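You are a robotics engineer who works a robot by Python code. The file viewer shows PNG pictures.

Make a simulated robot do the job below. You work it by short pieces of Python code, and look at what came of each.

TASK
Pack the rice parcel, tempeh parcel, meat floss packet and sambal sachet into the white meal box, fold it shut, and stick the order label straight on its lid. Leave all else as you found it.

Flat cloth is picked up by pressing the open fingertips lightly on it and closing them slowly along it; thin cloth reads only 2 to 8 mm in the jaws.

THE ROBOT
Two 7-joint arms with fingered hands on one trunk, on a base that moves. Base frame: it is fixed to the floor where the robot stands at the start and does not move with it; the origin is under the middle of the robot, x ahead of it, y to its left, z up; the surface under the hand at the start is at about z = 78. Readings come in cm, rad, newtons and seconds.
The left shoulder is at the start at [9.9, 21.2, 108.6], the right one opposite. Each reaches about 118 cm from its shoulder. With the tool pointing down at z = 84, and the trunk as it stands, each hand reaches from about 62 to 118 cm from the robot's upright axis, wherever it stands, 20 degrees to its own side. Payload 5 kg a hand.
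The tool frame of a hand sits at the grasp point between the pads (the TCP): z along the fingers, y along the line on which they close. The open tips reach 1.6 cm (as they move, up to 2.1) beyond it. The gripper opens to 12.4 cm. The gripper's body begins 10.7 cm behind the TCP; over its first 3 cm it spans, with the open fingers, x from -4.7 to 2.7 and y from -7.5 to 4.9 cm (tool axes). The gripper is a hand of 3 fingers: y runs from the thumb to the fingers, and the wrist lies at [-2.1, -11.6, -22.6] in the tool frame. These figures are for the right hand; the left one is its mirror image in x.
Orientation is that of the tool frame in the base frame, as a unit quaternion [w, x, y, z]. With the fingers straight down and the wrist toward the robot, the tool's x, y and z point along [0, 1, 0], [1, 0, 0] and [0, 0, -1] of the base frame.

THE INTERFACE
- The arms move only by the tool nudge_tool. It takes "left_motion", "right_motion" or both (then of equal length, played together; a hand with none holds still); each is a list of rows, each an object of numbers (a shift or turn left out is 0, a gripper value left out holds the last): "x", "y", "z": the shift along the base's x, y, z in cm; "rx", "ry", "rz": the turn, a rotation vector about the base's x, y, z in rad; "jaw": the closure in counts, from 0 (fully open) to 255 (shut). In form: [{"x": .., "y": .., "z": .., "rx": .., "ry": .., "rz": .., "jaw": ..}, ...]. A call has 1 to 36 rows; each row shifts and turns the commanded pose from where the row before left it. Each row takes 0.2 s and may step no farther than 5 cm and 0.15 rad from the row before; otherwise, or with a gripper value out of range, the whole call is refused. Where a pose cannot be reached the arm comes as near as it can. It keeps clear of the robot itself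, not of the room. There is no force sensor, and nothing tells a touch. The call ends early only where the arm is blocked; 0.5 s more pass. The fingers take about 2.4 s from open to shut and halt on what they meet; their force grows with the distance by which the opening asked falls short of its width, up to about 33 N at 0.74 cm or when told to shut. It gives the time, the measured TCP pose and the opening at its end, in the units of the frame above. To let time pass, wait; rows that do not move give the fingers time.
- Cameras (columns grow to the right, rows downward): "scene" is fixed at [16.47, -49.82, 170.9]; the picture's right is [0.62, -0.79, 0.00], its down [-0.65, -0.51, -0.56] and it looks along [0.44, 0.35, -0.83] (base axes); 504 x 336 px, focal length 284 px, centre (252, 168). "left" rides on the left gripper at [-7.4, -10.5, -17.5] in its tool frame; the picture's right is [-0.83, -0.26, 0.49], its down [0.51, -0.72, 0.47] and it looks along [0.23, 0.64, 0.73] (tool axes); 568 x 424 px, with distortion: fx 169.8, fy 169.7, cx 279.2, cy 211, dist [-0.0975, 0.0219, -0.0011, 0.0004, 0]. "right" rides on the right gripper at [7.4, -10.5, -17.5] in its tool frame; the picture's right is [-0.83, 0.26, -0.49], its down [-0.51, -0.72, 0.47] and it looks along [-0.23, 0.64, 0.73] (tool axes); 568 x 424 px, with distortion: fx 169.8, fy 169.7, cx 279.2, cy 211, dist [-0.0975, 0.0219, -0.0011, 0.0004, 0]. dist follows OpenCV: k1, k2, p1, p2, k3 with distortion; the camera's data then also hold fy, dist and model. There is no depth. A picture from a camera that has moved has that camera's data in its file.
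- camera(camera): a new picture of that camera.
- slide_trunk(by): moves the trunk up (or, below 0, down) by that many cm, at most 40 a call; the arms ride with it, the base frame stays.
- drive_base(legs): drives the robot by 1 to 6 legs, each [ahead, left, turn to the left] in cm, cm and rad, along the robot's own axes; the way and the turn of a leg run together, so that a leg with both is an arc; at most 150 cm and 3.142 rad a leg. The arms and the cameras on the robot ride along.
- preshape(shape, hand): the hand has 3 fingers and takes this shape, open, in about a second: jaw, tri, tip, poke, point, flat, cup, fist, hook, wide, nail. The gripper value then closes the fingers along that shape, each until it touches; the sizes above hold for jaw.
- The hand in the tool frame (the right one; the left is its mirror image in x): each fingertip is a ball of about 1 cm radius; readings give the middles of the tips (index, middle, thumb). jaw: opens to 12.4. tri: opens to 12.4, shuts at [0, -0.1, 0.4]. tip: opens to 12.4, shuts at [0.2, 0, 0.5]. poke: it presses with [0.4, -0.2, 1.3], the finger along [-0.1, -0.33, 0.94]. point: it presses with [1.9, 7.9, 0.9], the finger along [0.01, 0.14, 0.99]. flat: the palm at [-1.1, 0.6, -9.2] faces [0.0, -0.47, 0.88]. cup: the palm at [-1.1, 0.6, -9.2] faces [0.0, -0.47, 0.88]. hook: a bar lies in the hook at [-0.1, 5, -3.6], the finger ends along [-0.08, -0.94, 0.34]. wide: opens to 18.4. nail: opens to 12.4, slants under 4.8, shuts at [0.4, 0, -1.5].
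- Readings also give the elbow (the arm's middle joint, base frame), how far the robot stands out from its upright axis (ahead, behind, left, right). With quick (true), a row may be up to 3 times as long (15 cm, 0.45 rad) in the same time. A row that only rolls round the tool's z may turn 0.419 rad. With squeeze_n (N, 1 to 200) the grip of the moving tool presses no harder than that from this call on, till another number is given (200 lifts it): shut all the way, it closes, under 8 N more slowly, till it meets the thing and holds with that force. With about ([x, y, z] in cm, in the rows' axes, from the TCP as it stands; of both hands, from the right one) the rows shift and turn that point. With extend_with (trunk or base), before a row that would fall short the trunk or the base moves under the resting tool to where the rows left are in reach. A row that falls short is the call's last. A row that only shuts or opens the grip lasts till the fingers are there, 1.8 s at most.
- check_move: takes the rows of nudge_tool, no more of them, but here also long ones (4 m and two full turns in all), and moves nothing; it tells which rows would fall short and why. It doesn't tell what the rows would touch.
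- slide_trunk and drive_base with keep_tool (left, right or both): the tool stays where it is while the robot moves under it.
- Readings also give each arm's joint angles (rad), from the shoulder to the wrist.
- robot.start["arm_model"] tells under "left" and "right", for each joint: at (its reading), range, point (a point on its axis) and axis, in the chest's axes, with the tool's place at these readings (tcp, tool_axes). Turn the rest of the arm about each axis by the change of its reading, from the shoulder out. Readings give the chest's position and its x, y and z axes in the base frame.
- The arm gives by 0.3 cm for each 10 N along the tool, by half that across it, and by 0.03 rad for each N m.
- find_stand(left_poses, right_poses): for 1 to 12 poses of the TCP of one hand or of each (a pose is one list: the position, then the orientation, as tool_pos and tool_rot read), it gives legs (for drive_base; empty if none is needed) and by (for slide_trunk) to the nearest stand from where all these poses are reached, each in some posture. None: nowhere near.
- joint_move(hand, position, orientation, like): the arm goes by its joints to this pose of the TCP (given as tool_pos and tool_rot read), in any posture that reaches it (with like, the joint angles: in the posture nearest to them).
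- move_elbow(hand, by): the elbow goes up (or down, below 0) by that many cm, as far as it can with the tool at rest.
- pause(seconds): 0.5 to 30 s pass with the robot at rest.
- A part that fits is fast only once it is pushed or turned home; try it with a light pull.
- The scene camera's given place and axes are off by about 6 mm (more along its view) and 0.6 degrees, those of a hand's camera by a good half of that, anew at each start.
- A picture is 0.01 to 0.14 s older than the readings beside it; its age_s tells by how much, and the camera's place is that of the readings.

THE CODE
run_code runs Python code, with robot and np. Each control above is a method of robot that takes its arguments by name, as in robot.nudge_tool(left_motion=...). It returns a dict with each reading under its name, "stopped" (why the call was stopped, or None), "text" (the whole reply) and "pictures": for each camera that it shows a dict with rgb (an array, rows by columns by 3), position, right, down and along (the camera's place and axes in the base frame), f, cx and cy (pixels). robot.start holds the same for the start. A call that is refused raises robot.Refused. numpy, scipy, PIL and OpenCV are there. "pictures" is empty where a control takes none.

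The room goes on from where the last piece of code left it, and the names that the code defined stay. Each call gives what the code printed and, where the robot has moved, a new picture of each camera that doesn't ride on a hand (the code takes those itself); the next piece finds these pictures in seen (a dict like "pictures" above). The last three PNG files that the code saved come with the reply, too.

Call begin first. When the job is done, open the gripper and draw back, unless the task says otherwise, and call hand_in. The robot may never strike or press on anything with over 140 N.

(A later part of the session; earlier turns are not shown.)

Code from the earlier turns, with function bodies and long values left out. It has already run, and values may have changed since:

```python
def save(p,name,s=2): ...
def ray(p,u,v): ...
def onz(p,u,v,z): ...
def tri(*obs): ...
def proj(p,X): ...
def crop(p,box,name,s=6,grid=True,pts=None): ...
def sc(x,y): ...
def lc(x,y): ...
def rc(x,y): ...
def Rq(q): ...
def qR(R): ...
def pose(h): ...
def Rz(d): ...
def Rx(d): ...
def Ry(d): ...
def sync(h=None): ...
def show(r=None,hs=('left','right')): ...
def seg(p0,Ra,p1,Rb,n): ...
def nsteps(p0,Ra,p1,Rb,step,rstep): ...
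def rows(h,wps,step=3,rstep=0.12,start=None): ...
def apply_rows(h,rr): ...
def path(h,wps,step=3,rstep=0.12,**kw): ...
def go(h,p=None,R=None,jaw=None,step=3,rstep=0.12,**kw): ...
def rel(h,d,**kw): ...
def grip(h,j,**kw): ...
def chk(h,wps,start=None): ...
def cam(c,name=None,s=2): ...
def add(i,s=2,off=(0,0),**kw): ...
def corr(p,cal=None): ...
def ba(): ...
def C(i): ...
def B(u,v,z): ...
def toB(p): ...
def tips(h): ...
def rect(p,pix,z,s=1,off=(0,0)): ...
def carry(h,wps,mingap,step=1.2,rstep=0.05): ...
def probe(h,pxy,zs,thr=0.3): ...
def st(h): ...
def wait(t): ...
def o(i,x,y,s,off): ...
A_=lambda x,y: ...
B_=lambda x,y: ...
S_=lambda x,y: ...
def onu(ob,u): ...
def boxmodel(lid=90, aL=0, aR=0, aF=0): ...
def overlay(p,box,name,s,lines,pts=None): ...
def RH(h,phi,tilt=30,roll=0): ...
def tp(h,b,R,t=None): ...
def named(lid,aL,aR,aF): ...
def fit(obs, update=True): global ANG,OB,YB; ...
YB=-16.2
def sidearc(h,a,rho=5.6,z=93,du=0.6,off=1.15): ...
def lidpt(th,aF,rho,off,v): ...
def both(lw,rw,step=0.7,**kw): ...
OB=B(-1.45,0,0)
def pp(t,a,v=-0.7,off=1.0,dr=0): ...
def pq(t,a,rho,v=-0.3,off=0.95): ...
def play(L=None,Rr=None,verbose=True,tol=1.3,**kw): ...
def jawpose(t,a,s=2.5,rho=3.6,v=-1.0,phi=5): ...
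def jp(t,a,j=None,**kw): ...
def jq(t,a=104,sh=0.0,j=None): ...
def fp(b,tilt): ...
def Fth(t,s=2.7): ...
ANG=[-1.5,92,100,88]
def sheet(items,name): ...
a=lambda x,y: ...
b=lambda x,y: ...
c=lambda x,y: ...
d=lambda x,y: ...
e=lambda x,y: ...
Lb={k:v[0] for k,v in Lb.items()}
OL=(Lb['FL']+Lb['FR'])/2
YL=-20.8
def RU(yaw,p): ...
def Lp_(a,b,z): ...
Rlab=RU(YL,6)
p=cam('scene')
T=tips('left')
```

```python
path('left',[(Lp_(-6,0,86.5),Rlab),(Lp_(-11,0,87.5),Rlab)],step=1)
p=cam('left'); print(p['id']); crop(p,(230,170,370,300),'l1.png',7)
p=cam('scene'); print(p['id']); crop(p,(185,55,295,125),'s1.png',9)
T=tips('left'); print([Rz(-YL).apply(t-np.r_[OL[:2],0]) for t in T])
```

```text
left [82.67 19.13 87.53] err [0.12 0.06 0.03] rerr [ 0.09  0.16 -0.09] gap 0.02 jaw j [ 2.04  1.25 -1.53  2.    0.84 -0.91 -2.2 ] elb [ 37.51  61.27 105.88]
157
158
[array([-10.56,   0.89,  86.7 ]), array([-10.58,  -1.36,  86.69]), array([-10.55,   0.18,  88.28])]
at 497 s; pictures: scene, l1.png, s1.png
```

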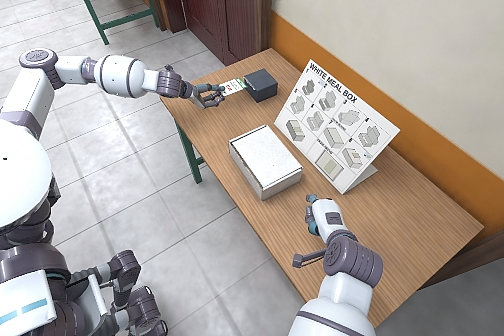

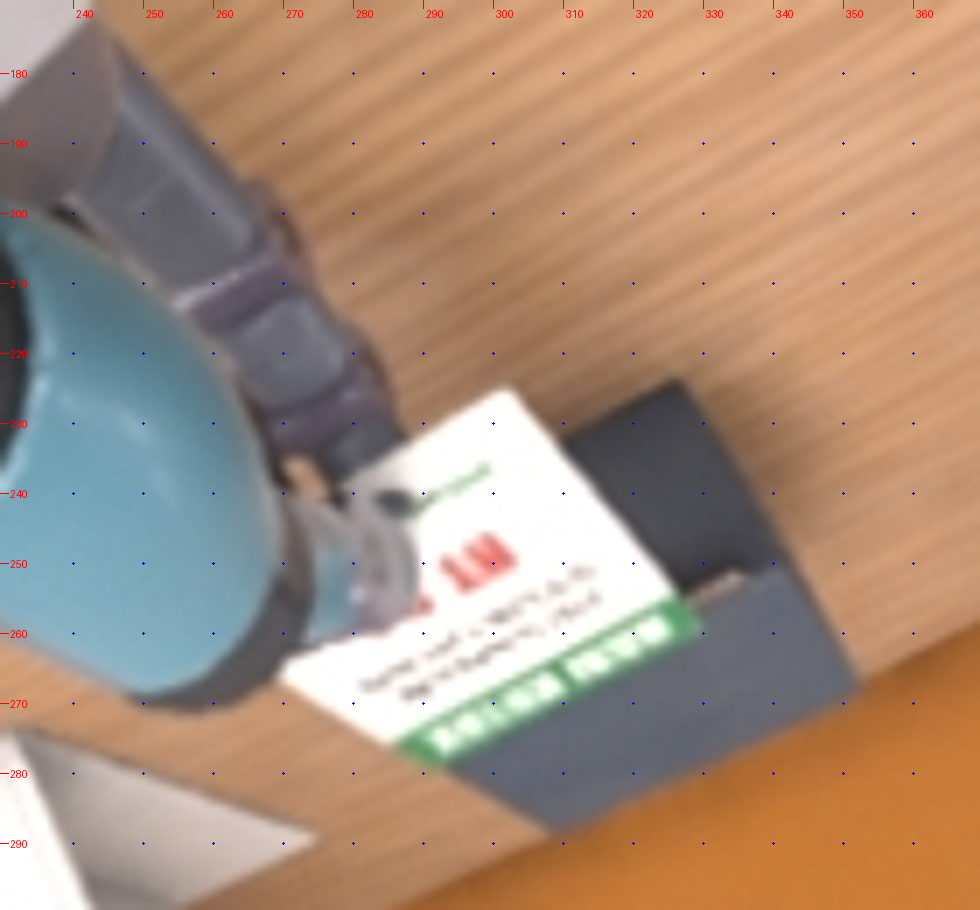

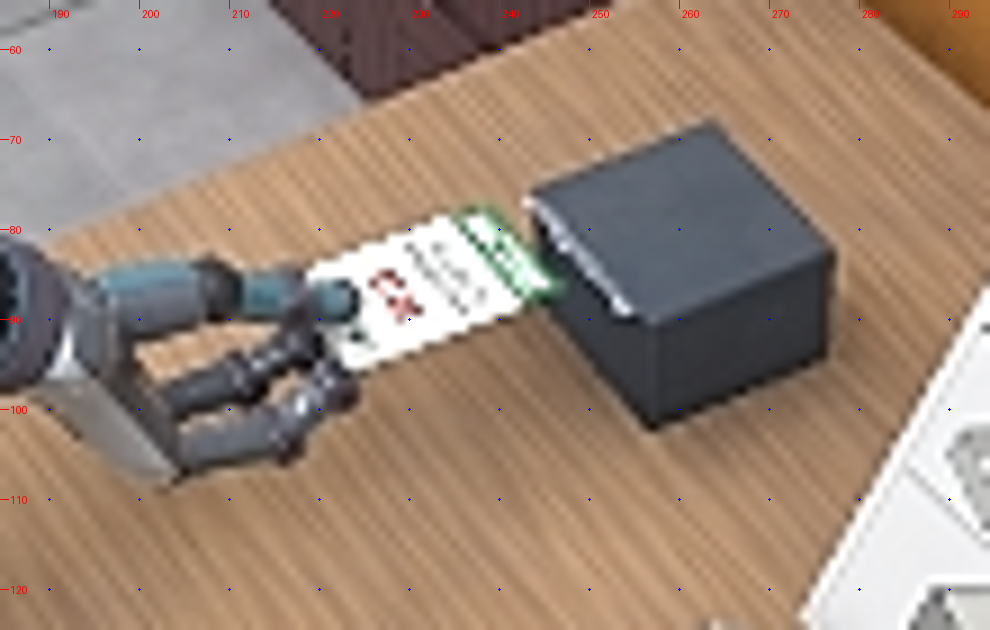

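```python
Ptcp=Lp_(0.75,0,85.5)
LT={k:Rlab.inv().apply(Lb[k]-Ptcp) for k in ['FL','FR','BL','BR','gL','gR']}
print(LT)
go('left',Lp_(-12,0,95),RU(YL,10),step=2)
Rp=RH('right',70,10)
w=[tp('right',(2,-14,97),Rp),tp('right',(4.6,0,92),Rp),tp('right',(4.6,0,87.5),Rp)]
print(chk('right',w)['text'][:300])
path('right',[tp('right',(2,-14,97),Rp)])
p=cam('right'); print(p['id']); overlay(corr(p),(180,60,440,260),'r1.png',4,boxmodel(*ANG))
p=cam('scene'); print(p['id']); overlay(corr(p),(220,115,320,210),'s1.png',10,boxmodel(*ANG))
```

```text
{'FL': array([-3.88,  0.01, -0.76]), 'FR': array([ 3.88,  0.16, -0.73]), 'BL': array([-3.88, -1.36, 10.3 ]), 'BR': array([ 3.92, -1.28, 10.33]), 'gL': array([-3.75, -1.  ,  8.49]), 'gR': array([ 3.93, -0.99,  8.46])}
left [81.71 19.19 95.03] err [ 0.09 -0.23  0.03] rerr [-0.13 -0.18 -0.12] gap 0.02 jaw j [ 2.15  1.26 -1.48  2.02  1.05 -1.06 -2.32] elb [ 37.28  61.27 108.3 ]
every row is in reach
right fingertips at the last pose, as now bent (base frame): [[71.8, -16.9, 87.5], [68.0, -26.5, 92.8], [68.5, -20.2, 90.1]]
every row is in reach
right fingertips at the last pose, as now bent (base frame): [[71.8, -16.9, 87.5], [68.0, -26.5, 92.8], [68.5, -20.2, 90.1]]
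right [ 61.   -36.12  95.62] err [-0.12  0.03 -0.01] rerr [-0.08  0.4   0.01] gap 11.89 point j [ 2.37  0.99 -1.66  1.64  2.14 -0.93 -0.67] elb [ 10.36 -60.82 113.36]
159
160
at 500 s; pictures: scene, r1.png, s1.png
```

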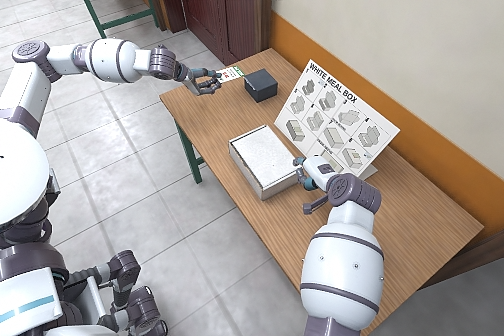

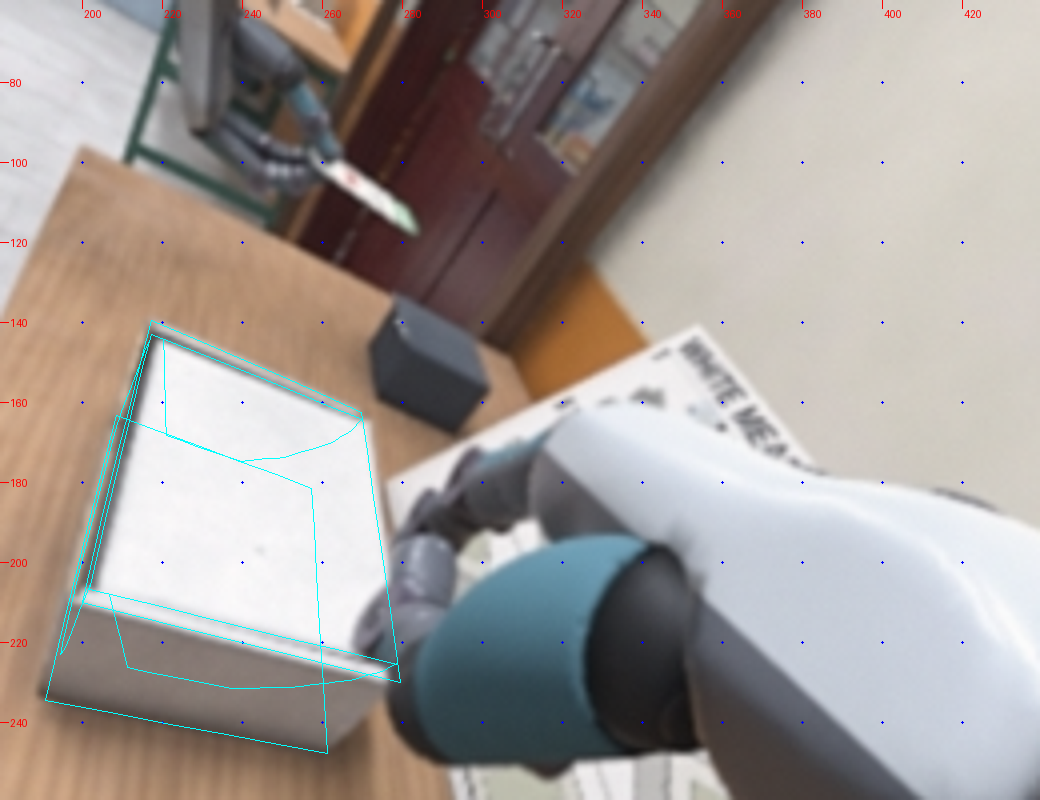

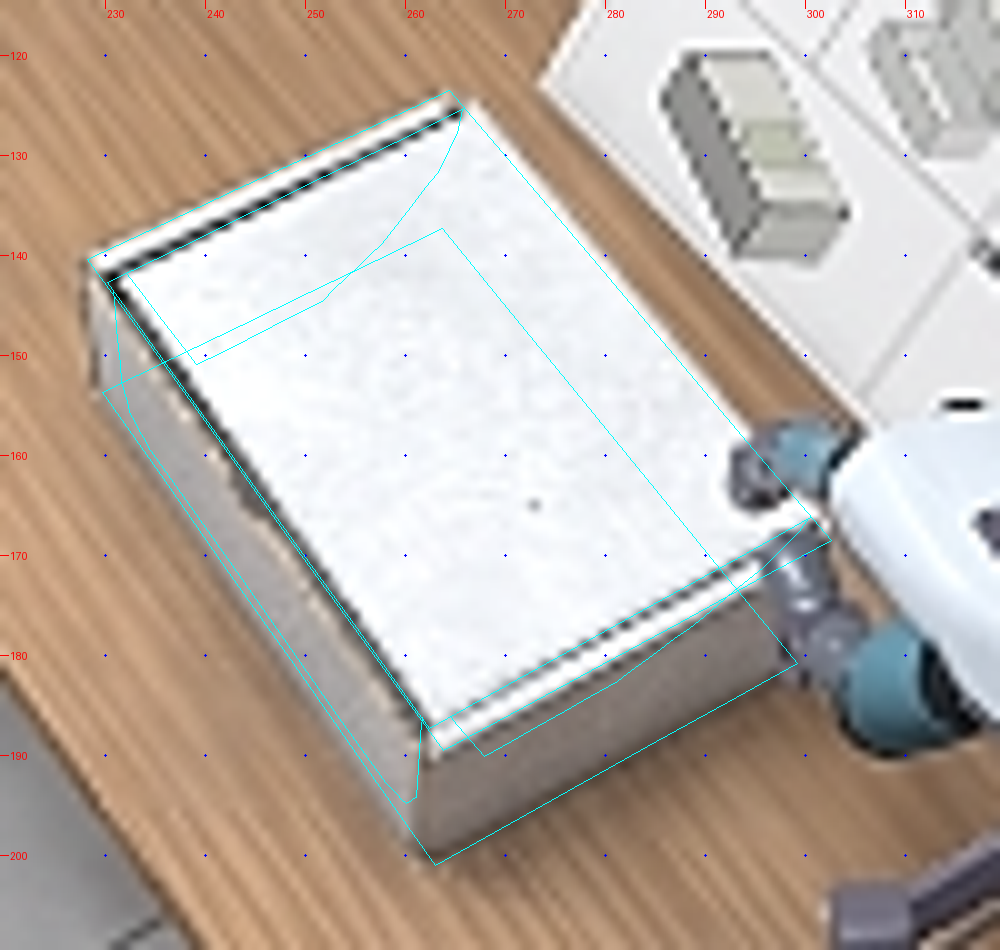

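```python
def labw(h='left'):
    p,R=pose(h); return {k:p+R.apply(v) for k,v in LT.items()}
w=[(B(-3.8,14,98),RU(YB,18)),(B(-3.8,0,97),RU(YB,24)),(B(-3.8,0,94),RU(YB,26))]
print(chk('left',w+[(B(-3.8,0,90),RU(YB,26))])['text'][:300])
path('left',w,step=2.5)
W=labw(); print({k:toB(v) for k,v in W.items()})
ll=[np.array([W[k] for k in ['FL','FR','BR','BL','FL']])]
p=cam('right'); print(p['id']); overlay(corr(p),(170,110,330,260),'r1.png',6,boxmodel(*ANG)[1:2]+ll)
p=cam('scene'); print(p['id']); overlay(corr(p),(205,115,320,210),'s1.png',9,boxmodel(*ANG)[1:2]+ll)
p=cam('left'); print(p['id']); overlay(corr(p),(200,150,400,350),'l1.png',5,boxmodel(*ANG)[1:2]+ll)
```

```text
every row is in reach
left fingertips at the last pose, as now bent (base frame): [[64.5, -13.1, 89.3], [63.7, -15.3, 89.4], [64.8, -14.0, 90.7]]
every row is in reach
left fingertips at the last pose, as now bent (base frame): [[64.5, -13.1, 89.3], [63.7, -15.3, 89.4], [64.8, -14.0, 90.7]]
left [ 64.28 -13.91  94.29] err [ 0.19 -0.05  0.29] rerr [-0.11 -0.03 -0.19] gap 0.02 jaw j [ 2.23  0.57 -1.49  2.01  1.18 -1.56 -1.76] elb [ 53.78  33.43 110.66]
{'FL': array([-4.28,  3.9 , 94.6 ]), 'FR': array([-4.34, -3.85, 94.47]), 'BL': array([ 6.26,  3.86, 91.01]), 'BR': array([ 6.23, -3.93, 90.93]), 'gL': array([ 4.48,  3.74, 91.47]), 'gR': array([ 4.43, -3.94, 91.49])}
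161
162
163
at 504 s; pictures: scene, r1.png, s1.png, l1.png
```

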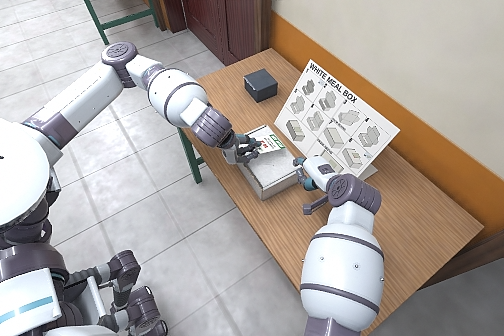

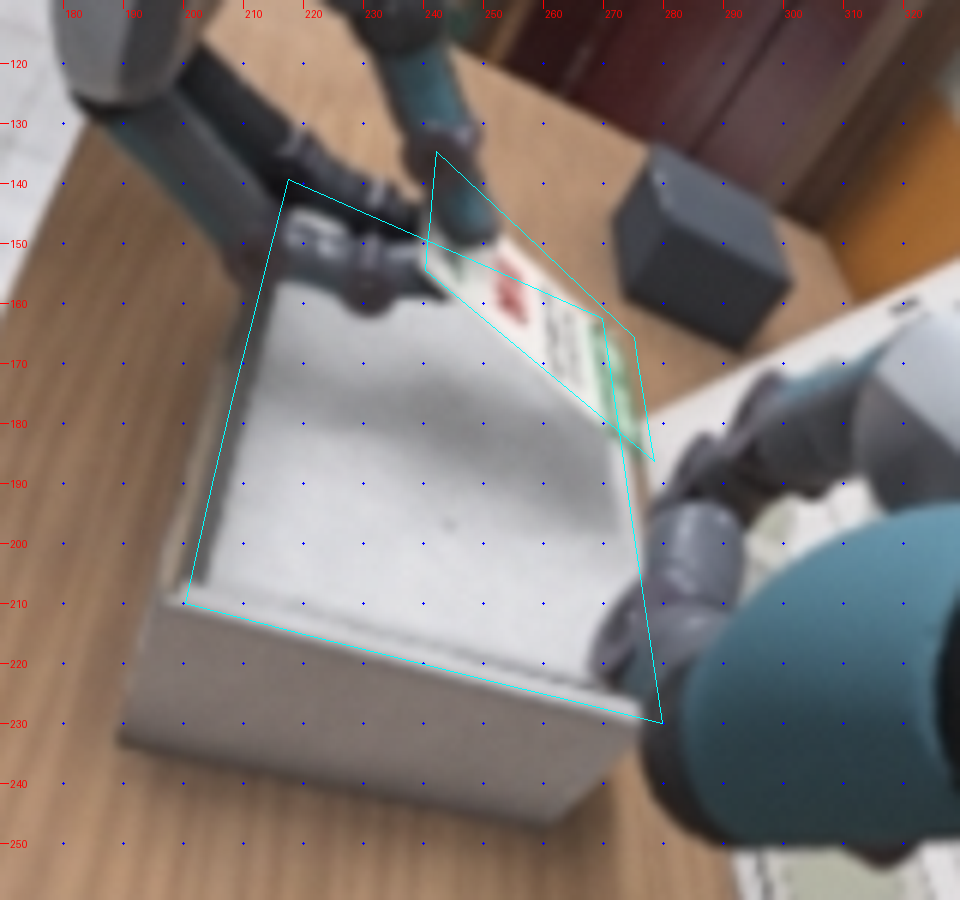

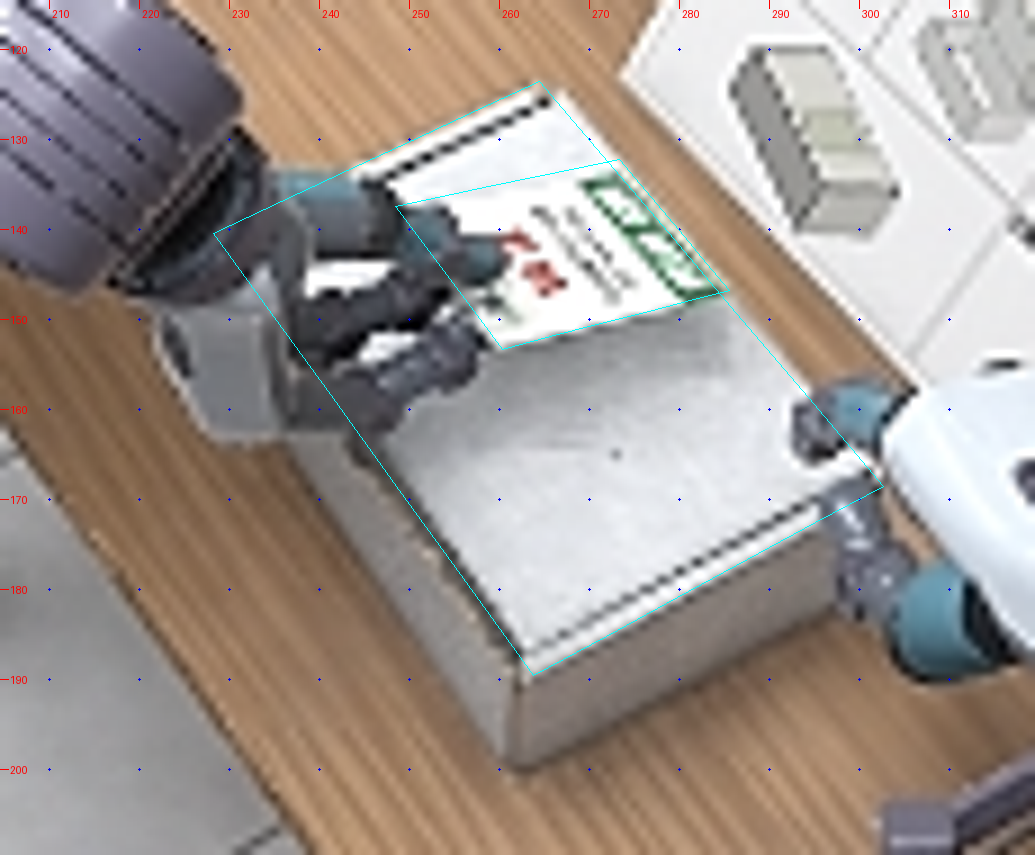

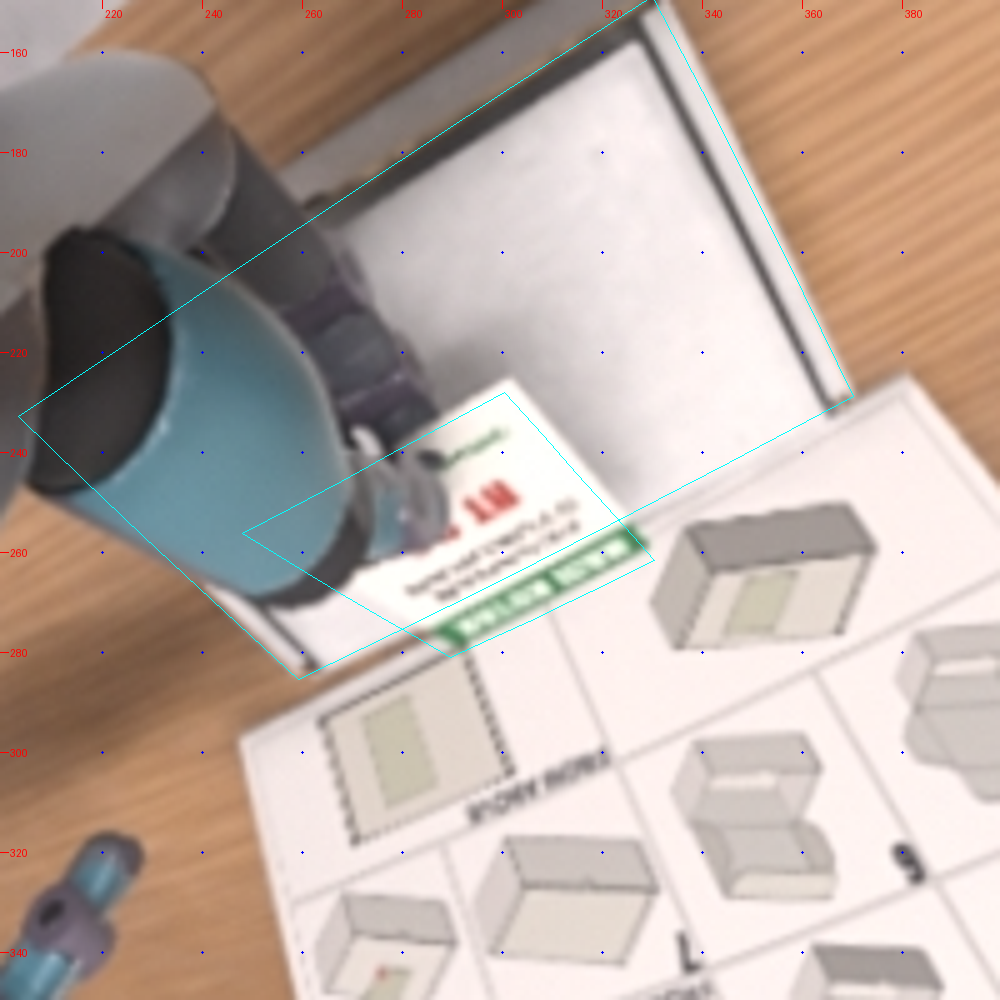

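```python
wait(0.6)
W=labw(); print({k:toB(v) for k,v in W.items()}); print([toB(t) for t in tips('left')])
ll=[np.array([W[k] for k in ['FL','FR','BR','BL','FL']])]
p=cam('right'); print(p['id'],toB(p['position'])); overlay(corr(p),(170,110,300,240),'r1.png',8,boxmodel(*ANG)[1:2]+ll,pts=tips('left'))
p=cam('left'); print(p['id']); crop(corr(p),(240,135,390,295),'l1.png',7)
p=cam('scene'); print(p['id']); crop(corr(p),(220,115,310,205),'s1.png',11)
```

```text
{'FL': array([-4.37,  4.02, 94.31]), 'FR': array([-4.44, -3.74, 94.2 ]), 'BL': array([ 6.18,  3.96, 90.72]), 'BR': array([ 6.13, -3.84, 90.67]), 'gL': array([ 4.4 ,  3.84, 91.18]), 'gR': array([ 4.33, -3.84, 91.22])}
[array([-3.7 ,  0.84, 93.08]), array([-3.51, -1.37, 93.18]), array([-3.11,  0.21, 94.59])]
164 [-10.36 -32.06 111.12]
165
166
at 505 s; pictures: scene, r1.png, l1.png, s1.png
```

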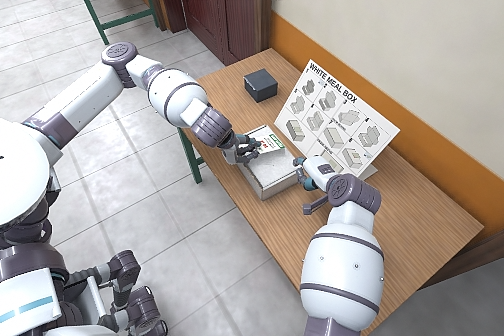

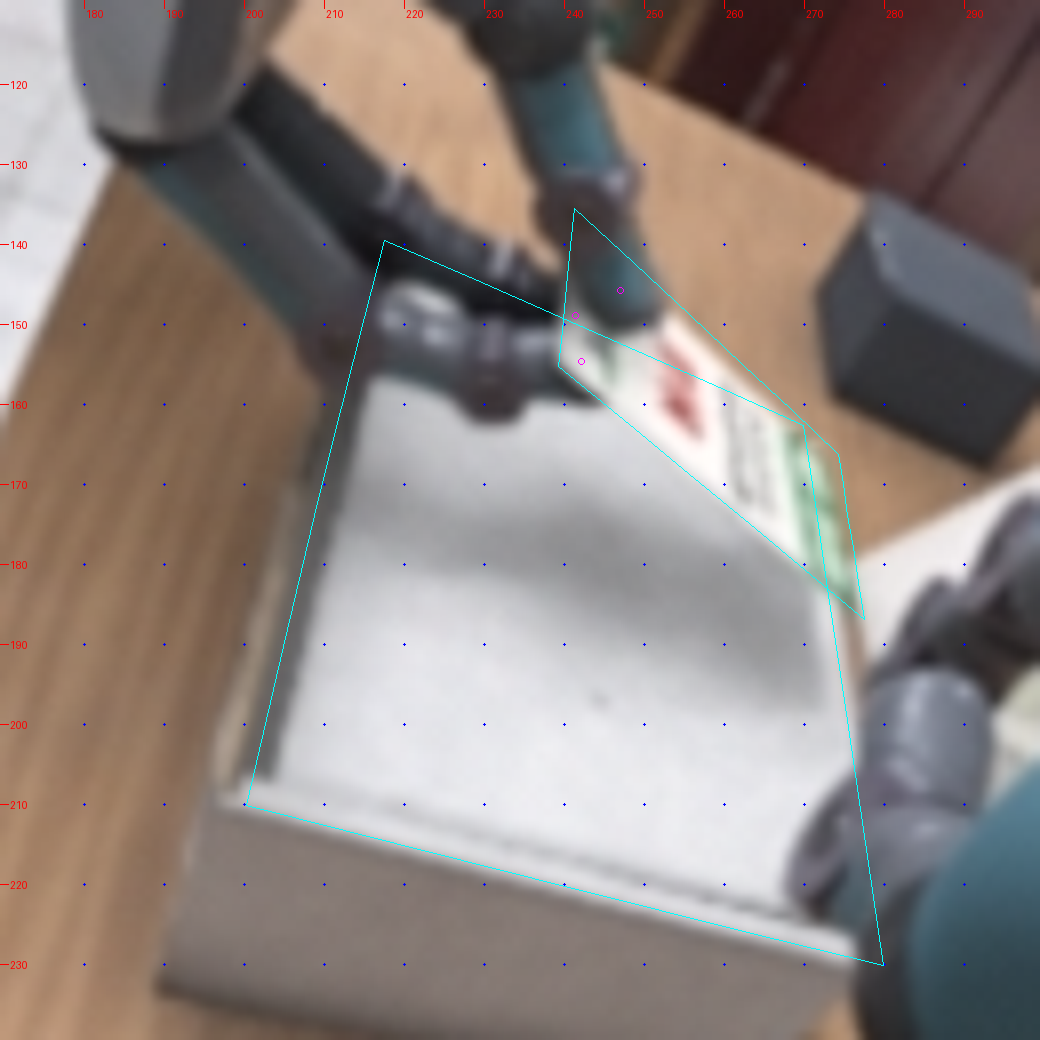

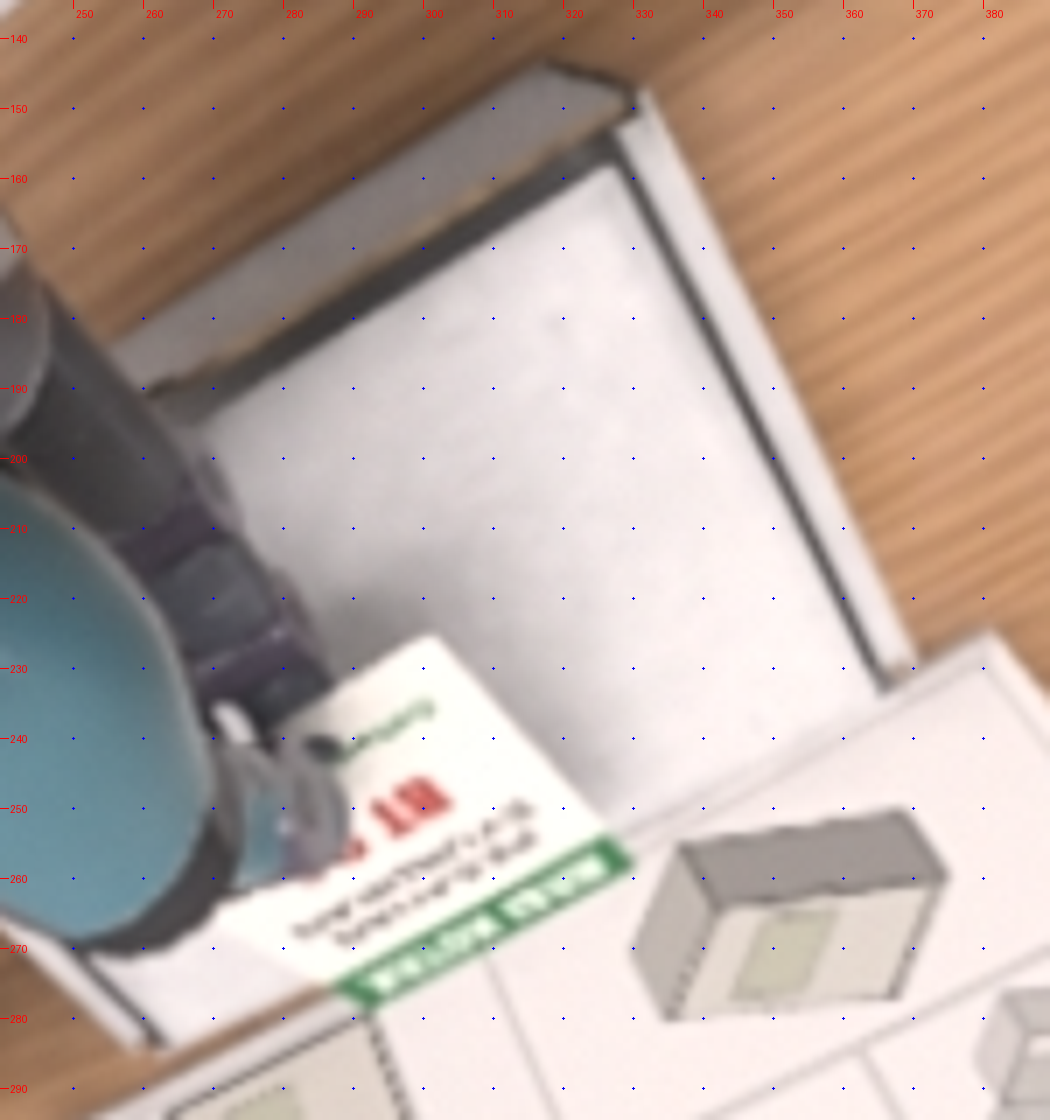

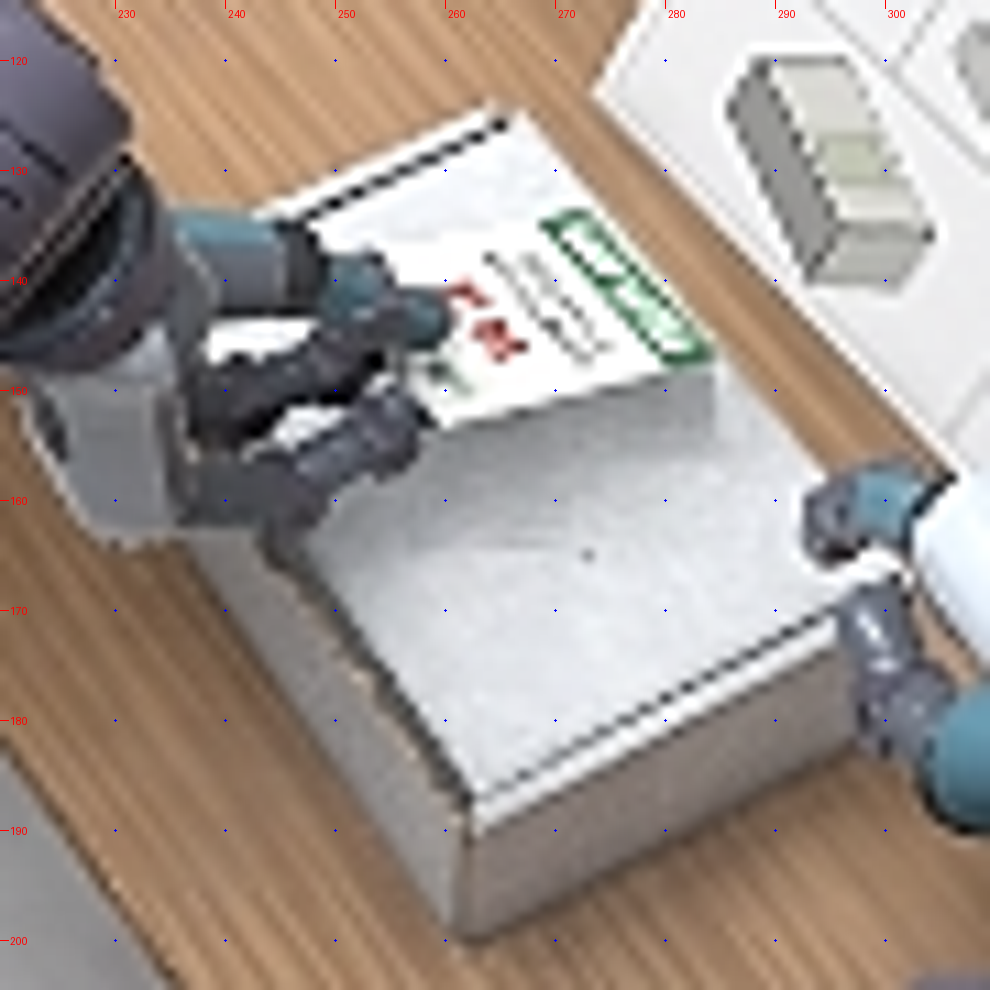

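```python
fit([(165,7,(240,135),{'FL':(648,88),'BL':(918,662),'BR':(148,1052),'FLb':(545,62)}),(164,8,(170,110),{'FR':(216,797),'FRb':(157,988)}),(166,11,(220,115),{'FR':(474,838),'FRb':(470,943),'BL':(495,100)})],update=False)
def onv(c,x,y,v):
    o_,d=ray(c,x,y); n=Rz(YB).apply([0,1,0]); t=(v-(o_-OB)@n)/(d@n); return o_+d*t
c=C(164)
P,Rr_=pose('left'); print('tcp',toB(P))
for nm,(x,y) in dict(tipc=(242,154.7),k1c=(231,155),k1b=(231,162.5),k2c=(211.5,151),k2b=(209,158.5)).items():
    q=onv(c,x,y,-1.5); print(nm,toB(q),Rr_.inv().apply(q-P))
# lid edges in left picture
c=C(165)
for nm,(x,y,z) in dict(lidFL=(612,165,86.2),lidBL=(880,692,86.7),lidF2=(215,420,86.2),lidBR=(165,1045,86.7),lidR2=(85,950,86.5),wFL=(648,88,86.5),wBL=(918,662,86.5)).items():
    print(nm,toB(onz(c,240+x/7-.5,135+y/7-.5,z)))
# label corners by triangulation
print('BL',toB(tri(o(165,635,862,7,(240,135)),o(166,580,207,11,(220,115)))[0]))
print('BR',toB(tri(o(165,368,1015,7,(240,135)),o(166,717,358,11,(220,115)),o(164,862,615,8,(170,110)))[0]))
```

```text
centre [ 67.42 -14.98] yaw -20.8 lid,aL,aR,aF [ -1.5  92.  100.   88. ] rms 0.66
tcp [-3.7   0.13 94.01]
tipc [-3.57 -1.5  93.24] [1.63 0.64 0.46]
k1c [-5.47 -1.5  92.2 ] [ 1.64  2.41 -0.79]
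k1b [-4.85 -1.5  90.54] [1.63 3.63 0.49]
k2c [-9.12 -1.5  91.36] [ 1.65  4.76 -3.71]
k2b [-9.09 -1.5  89.5 ] [ 1.64  6.41 -2.87]
lidFL [-7.29 11.37 86.2 ]
lidBL [ 8.08 11.18 86.7 ]
lidF2 [-7.32  1.36 86.2 ]
lidBR [  7.76 -11.22  86.7 ]
lidR2 [  3.49 -10.87  86.5 ]
wFL [-8.32 12.65 86.5 ]
wBL [ 7.98 12.38 86.5 ]
BL [ 5.95  4.07 90.28]
BR [ 6.18 -3.56 90.54]
at 505 s; pictures: none, as the robot has not moved
```

```python
OB=np.array([67.42,-14.98,0]); YB=-20.7
Rpl=RU(YB,30)
FE=(LT['BL']+LT['BR'])/2
def pl(u,v,z,R=None):
    R=R or Rpl
    return (B(u,v,z)-R.apply(FE),R)
print(toB(pl(6.1,0,86.9)[0]))
print(chk('left',[pl(6.1,0,89.5),pl(6.1,0,86.8)])['text'][:200])
path('left',[pl(6.1,0,89.5),pl(6.1,0,87.8)],step=0.8,rstep=0.03)
wait(0.6); show()
def look(i=0):
    W=labw(); print({k:toB(v) for k,v in W.items()}); print([toB(t) for t in tips('left')])
    p=cam('right'); print(p['id']); crop(corr(p),(170,120,300,240),'r1.png',8)
    p=cam('left'); print(p['id']); crop(corr(p),(235,150,395,310),'l1.png',6)
    p=cam('scene'); print(p['id']); crop(corr(p),(220,115,310,205),'s1.png',11)
look()
```

```text
[-3.49  0.02 90.91]
every row is in reach
left fingertips at the last pose, as now bent (base frame): [[64.5, -12.9, 90.0], [63.8, -15.1, 90.1], [64.9, -13.8, 91.5]]
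every row is in reach
left fingertips at the last pose, as now bent (base frame): [[64.5, -12.9, 90.0], [63.8, -15.1, 90.1], [64.9, -13.8, 91.5]]
left [ 64.29 -13.69  92.05] err [0.13 0.04 0.24] rerr [-0.14  0.15 -0.19] gap 0.02 jaw j [ 2.21  0.56 -1.49  1.98  1.23 -1.56 -1.8 ] elb [ 53.81  33.37 109.77]
left [ 64.29 -13.69  92.  ] err [0.13 0.04 0.19] rerr [-0.15  0.26 -0.3 ] gap 0.02 jaw j [ 2.21  0.56 -1.49  1.98  1.22 -1.56 -1.8 ] elb [ 53.64  33.1  109.48]
right [ 60.98 -36.13  95.62] err [-0.14  0.02 -0.01] rerr [-0.07  0.4  -0.13] gap 11.89 point j [ 2.39  0.99 -1.68  1.64  2.15 -0.92 -0.67] elb [ 10.14 -61.09 114.27]
{'FL': array([-4.03,  3.98, 92.35]), 'FR': array([-4.12, -3.77, 92.24]), 'BL': array([ 6.22,  3.91, 87.99]), 'BR': array([ 6.17, -3.88, 87.93]), 'gL': array([ 4.48,  3.8 , 88.58]), 'gR': array([ 4.41, -3.88, 88.62])}
[array([-3.46,  0.81, 91.07]), array([-3.26, -1.4 , 91.16]), array([-2.75,  0.18, 92.53])]
167
168
169
at 507 s; pictures: scene, r1.png, l1.png, s1.png
```

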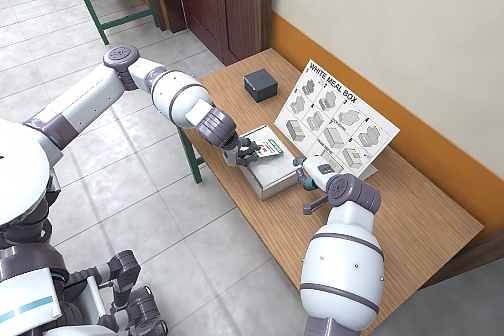

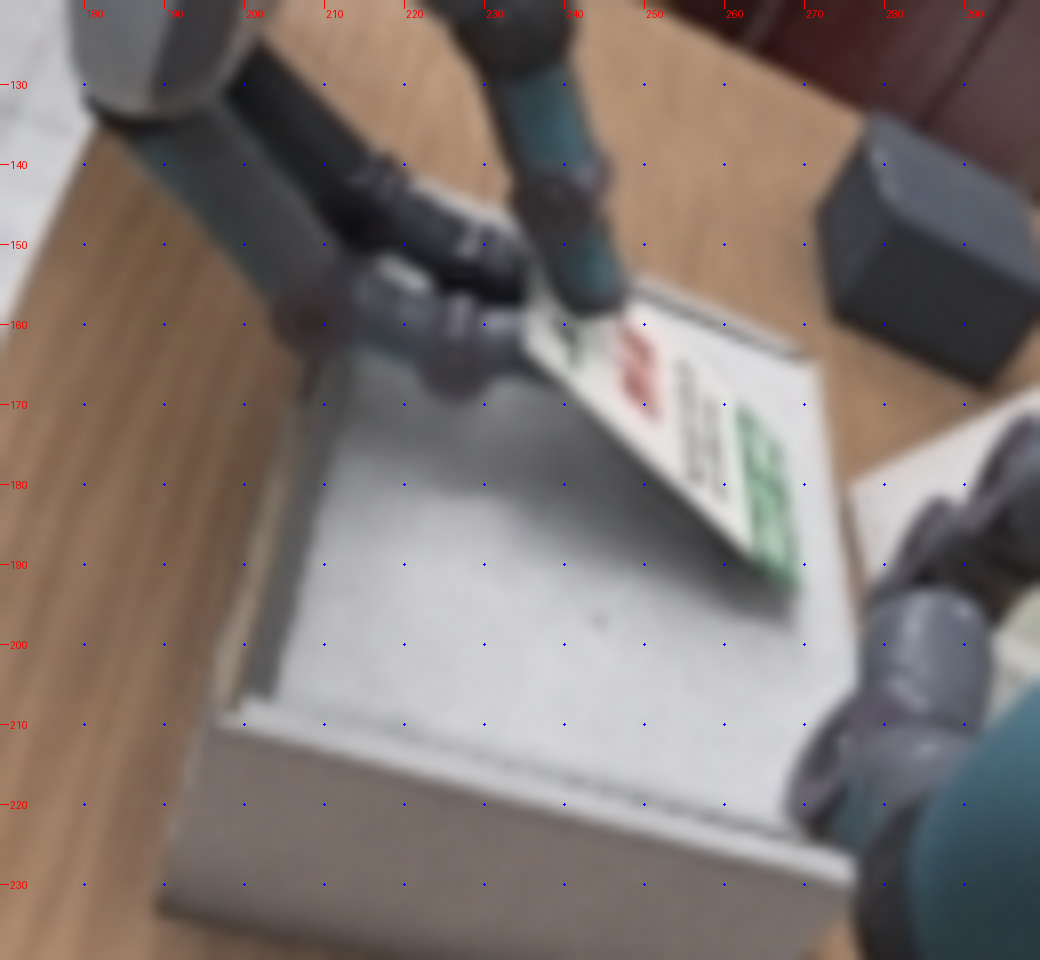

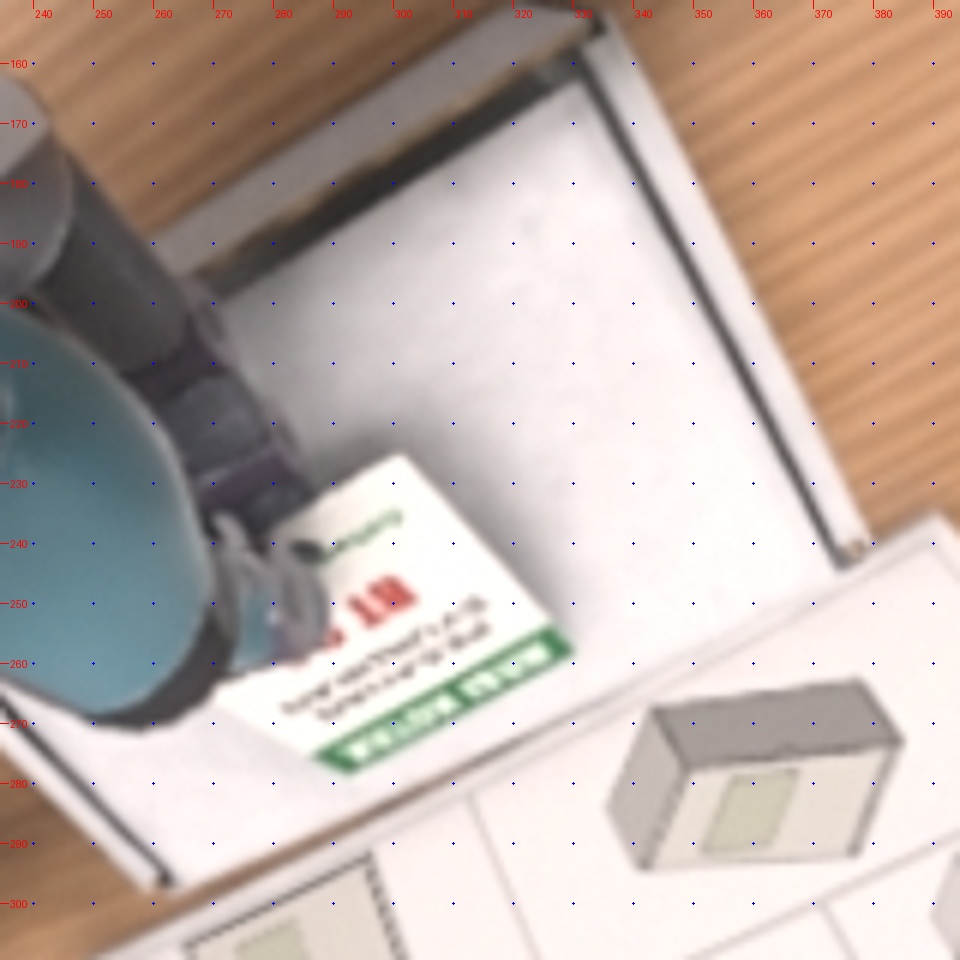

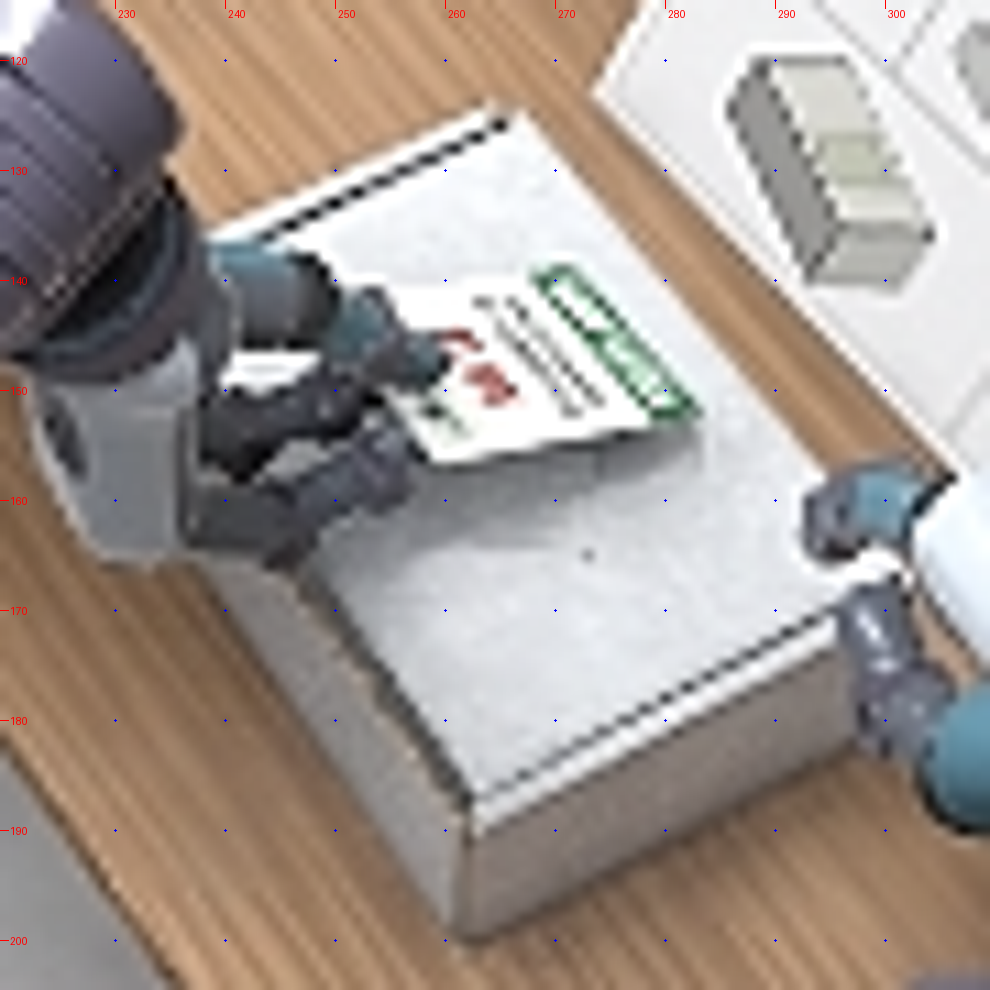

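```python
def pz(i,x,y,s,off,z): return toB(onz(C(i),off[0]+x/s-.5,off[1]+y/s-.5,z))
a=tri(o(168,576,652,6,(235,150)),o(169,568,262,11,(220,115)),o(167,755,405,8,(170,120)));print(toB(a[0]),a[1])
a=tri(o(168,348,776,6,(235,150)),o(169,706,414,11,(220,115)),o(167,800,592,8,(170,120)));print(toB(a[0]),a[1])
for z in(87.7,):
    a,b=pz(168,576,652,6,(235,150),z),pz(168,348,776,6,(235,150),z); print(a,b,np.degrees(np.arctan2(b[0]-a[0],a[1]-b[1])))
a,b=pz(168,842,569,6,(235,150),86.7),pz(168,174,891,6,(235,150),86.7); print(a,b,np.degrees(np.arctan2(b[0]-a[0],a[1]-b[1])))
a,b=pz(168,568,48,6,(235,150),86.5),pz(168,842,560,6,(235,150),86.5); print(a,b,np.degrees(np.arctan2(b[1]-a[1],b[0]-a[0])))
path('left',[pl(6.1,0,86.8)],step=0.3,rstep=0.03)
wait(0.6); look()
```

```text
[ 5.25  4.   88.28] [0.22, 0.55, 0.53]
[ 6.25 -3.52 87.65] [0.09, 0.2, 0.18]
[ 5.89  4.09 87.7 ] [ 6.27 -3.44 87.7 ] 2.9022053955716887
[ 8.44 11.36 86.7 ] [  8.42 -11.44  86.7 ] -0.05888879799921334
[-7.92 11.37 86.5 ] [ 8.34 11.5  86.5 ] 0.4603953370277869
left [ 64.33 -13.74  90.95] err [ 0.17 -0.01  0.14] rerr [-0.15  0.26 -0.3 ] gap 0.02 jaw j [ 2.2   0.56 -1.49  1.98  1.21 -1.55 -1.79] elb [ 53.98  33.2  109.22]
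{'FL': array([-3.97,  3.94, 91.31]), 'FR': array([-4.06, -3.81, 91.2 ]), 'BL': array([ 6.28,  3.87, 86.95]), 'BR': array([ 6.23, -3.92, 86.89]), 'gL': array([ 4.54,  3.76, 87.54]), 'gR': array([ 4.47, -3.92, 87.58])}
[array([-3.4 ,  0.76, 90.03]), array([-3.24, -1.57, 90.1 ]), array([-2.65,  0.07, 91.62])]
170
171
172
at 509 s; pictures: scene, r1.png, l1.png, s1.png
```

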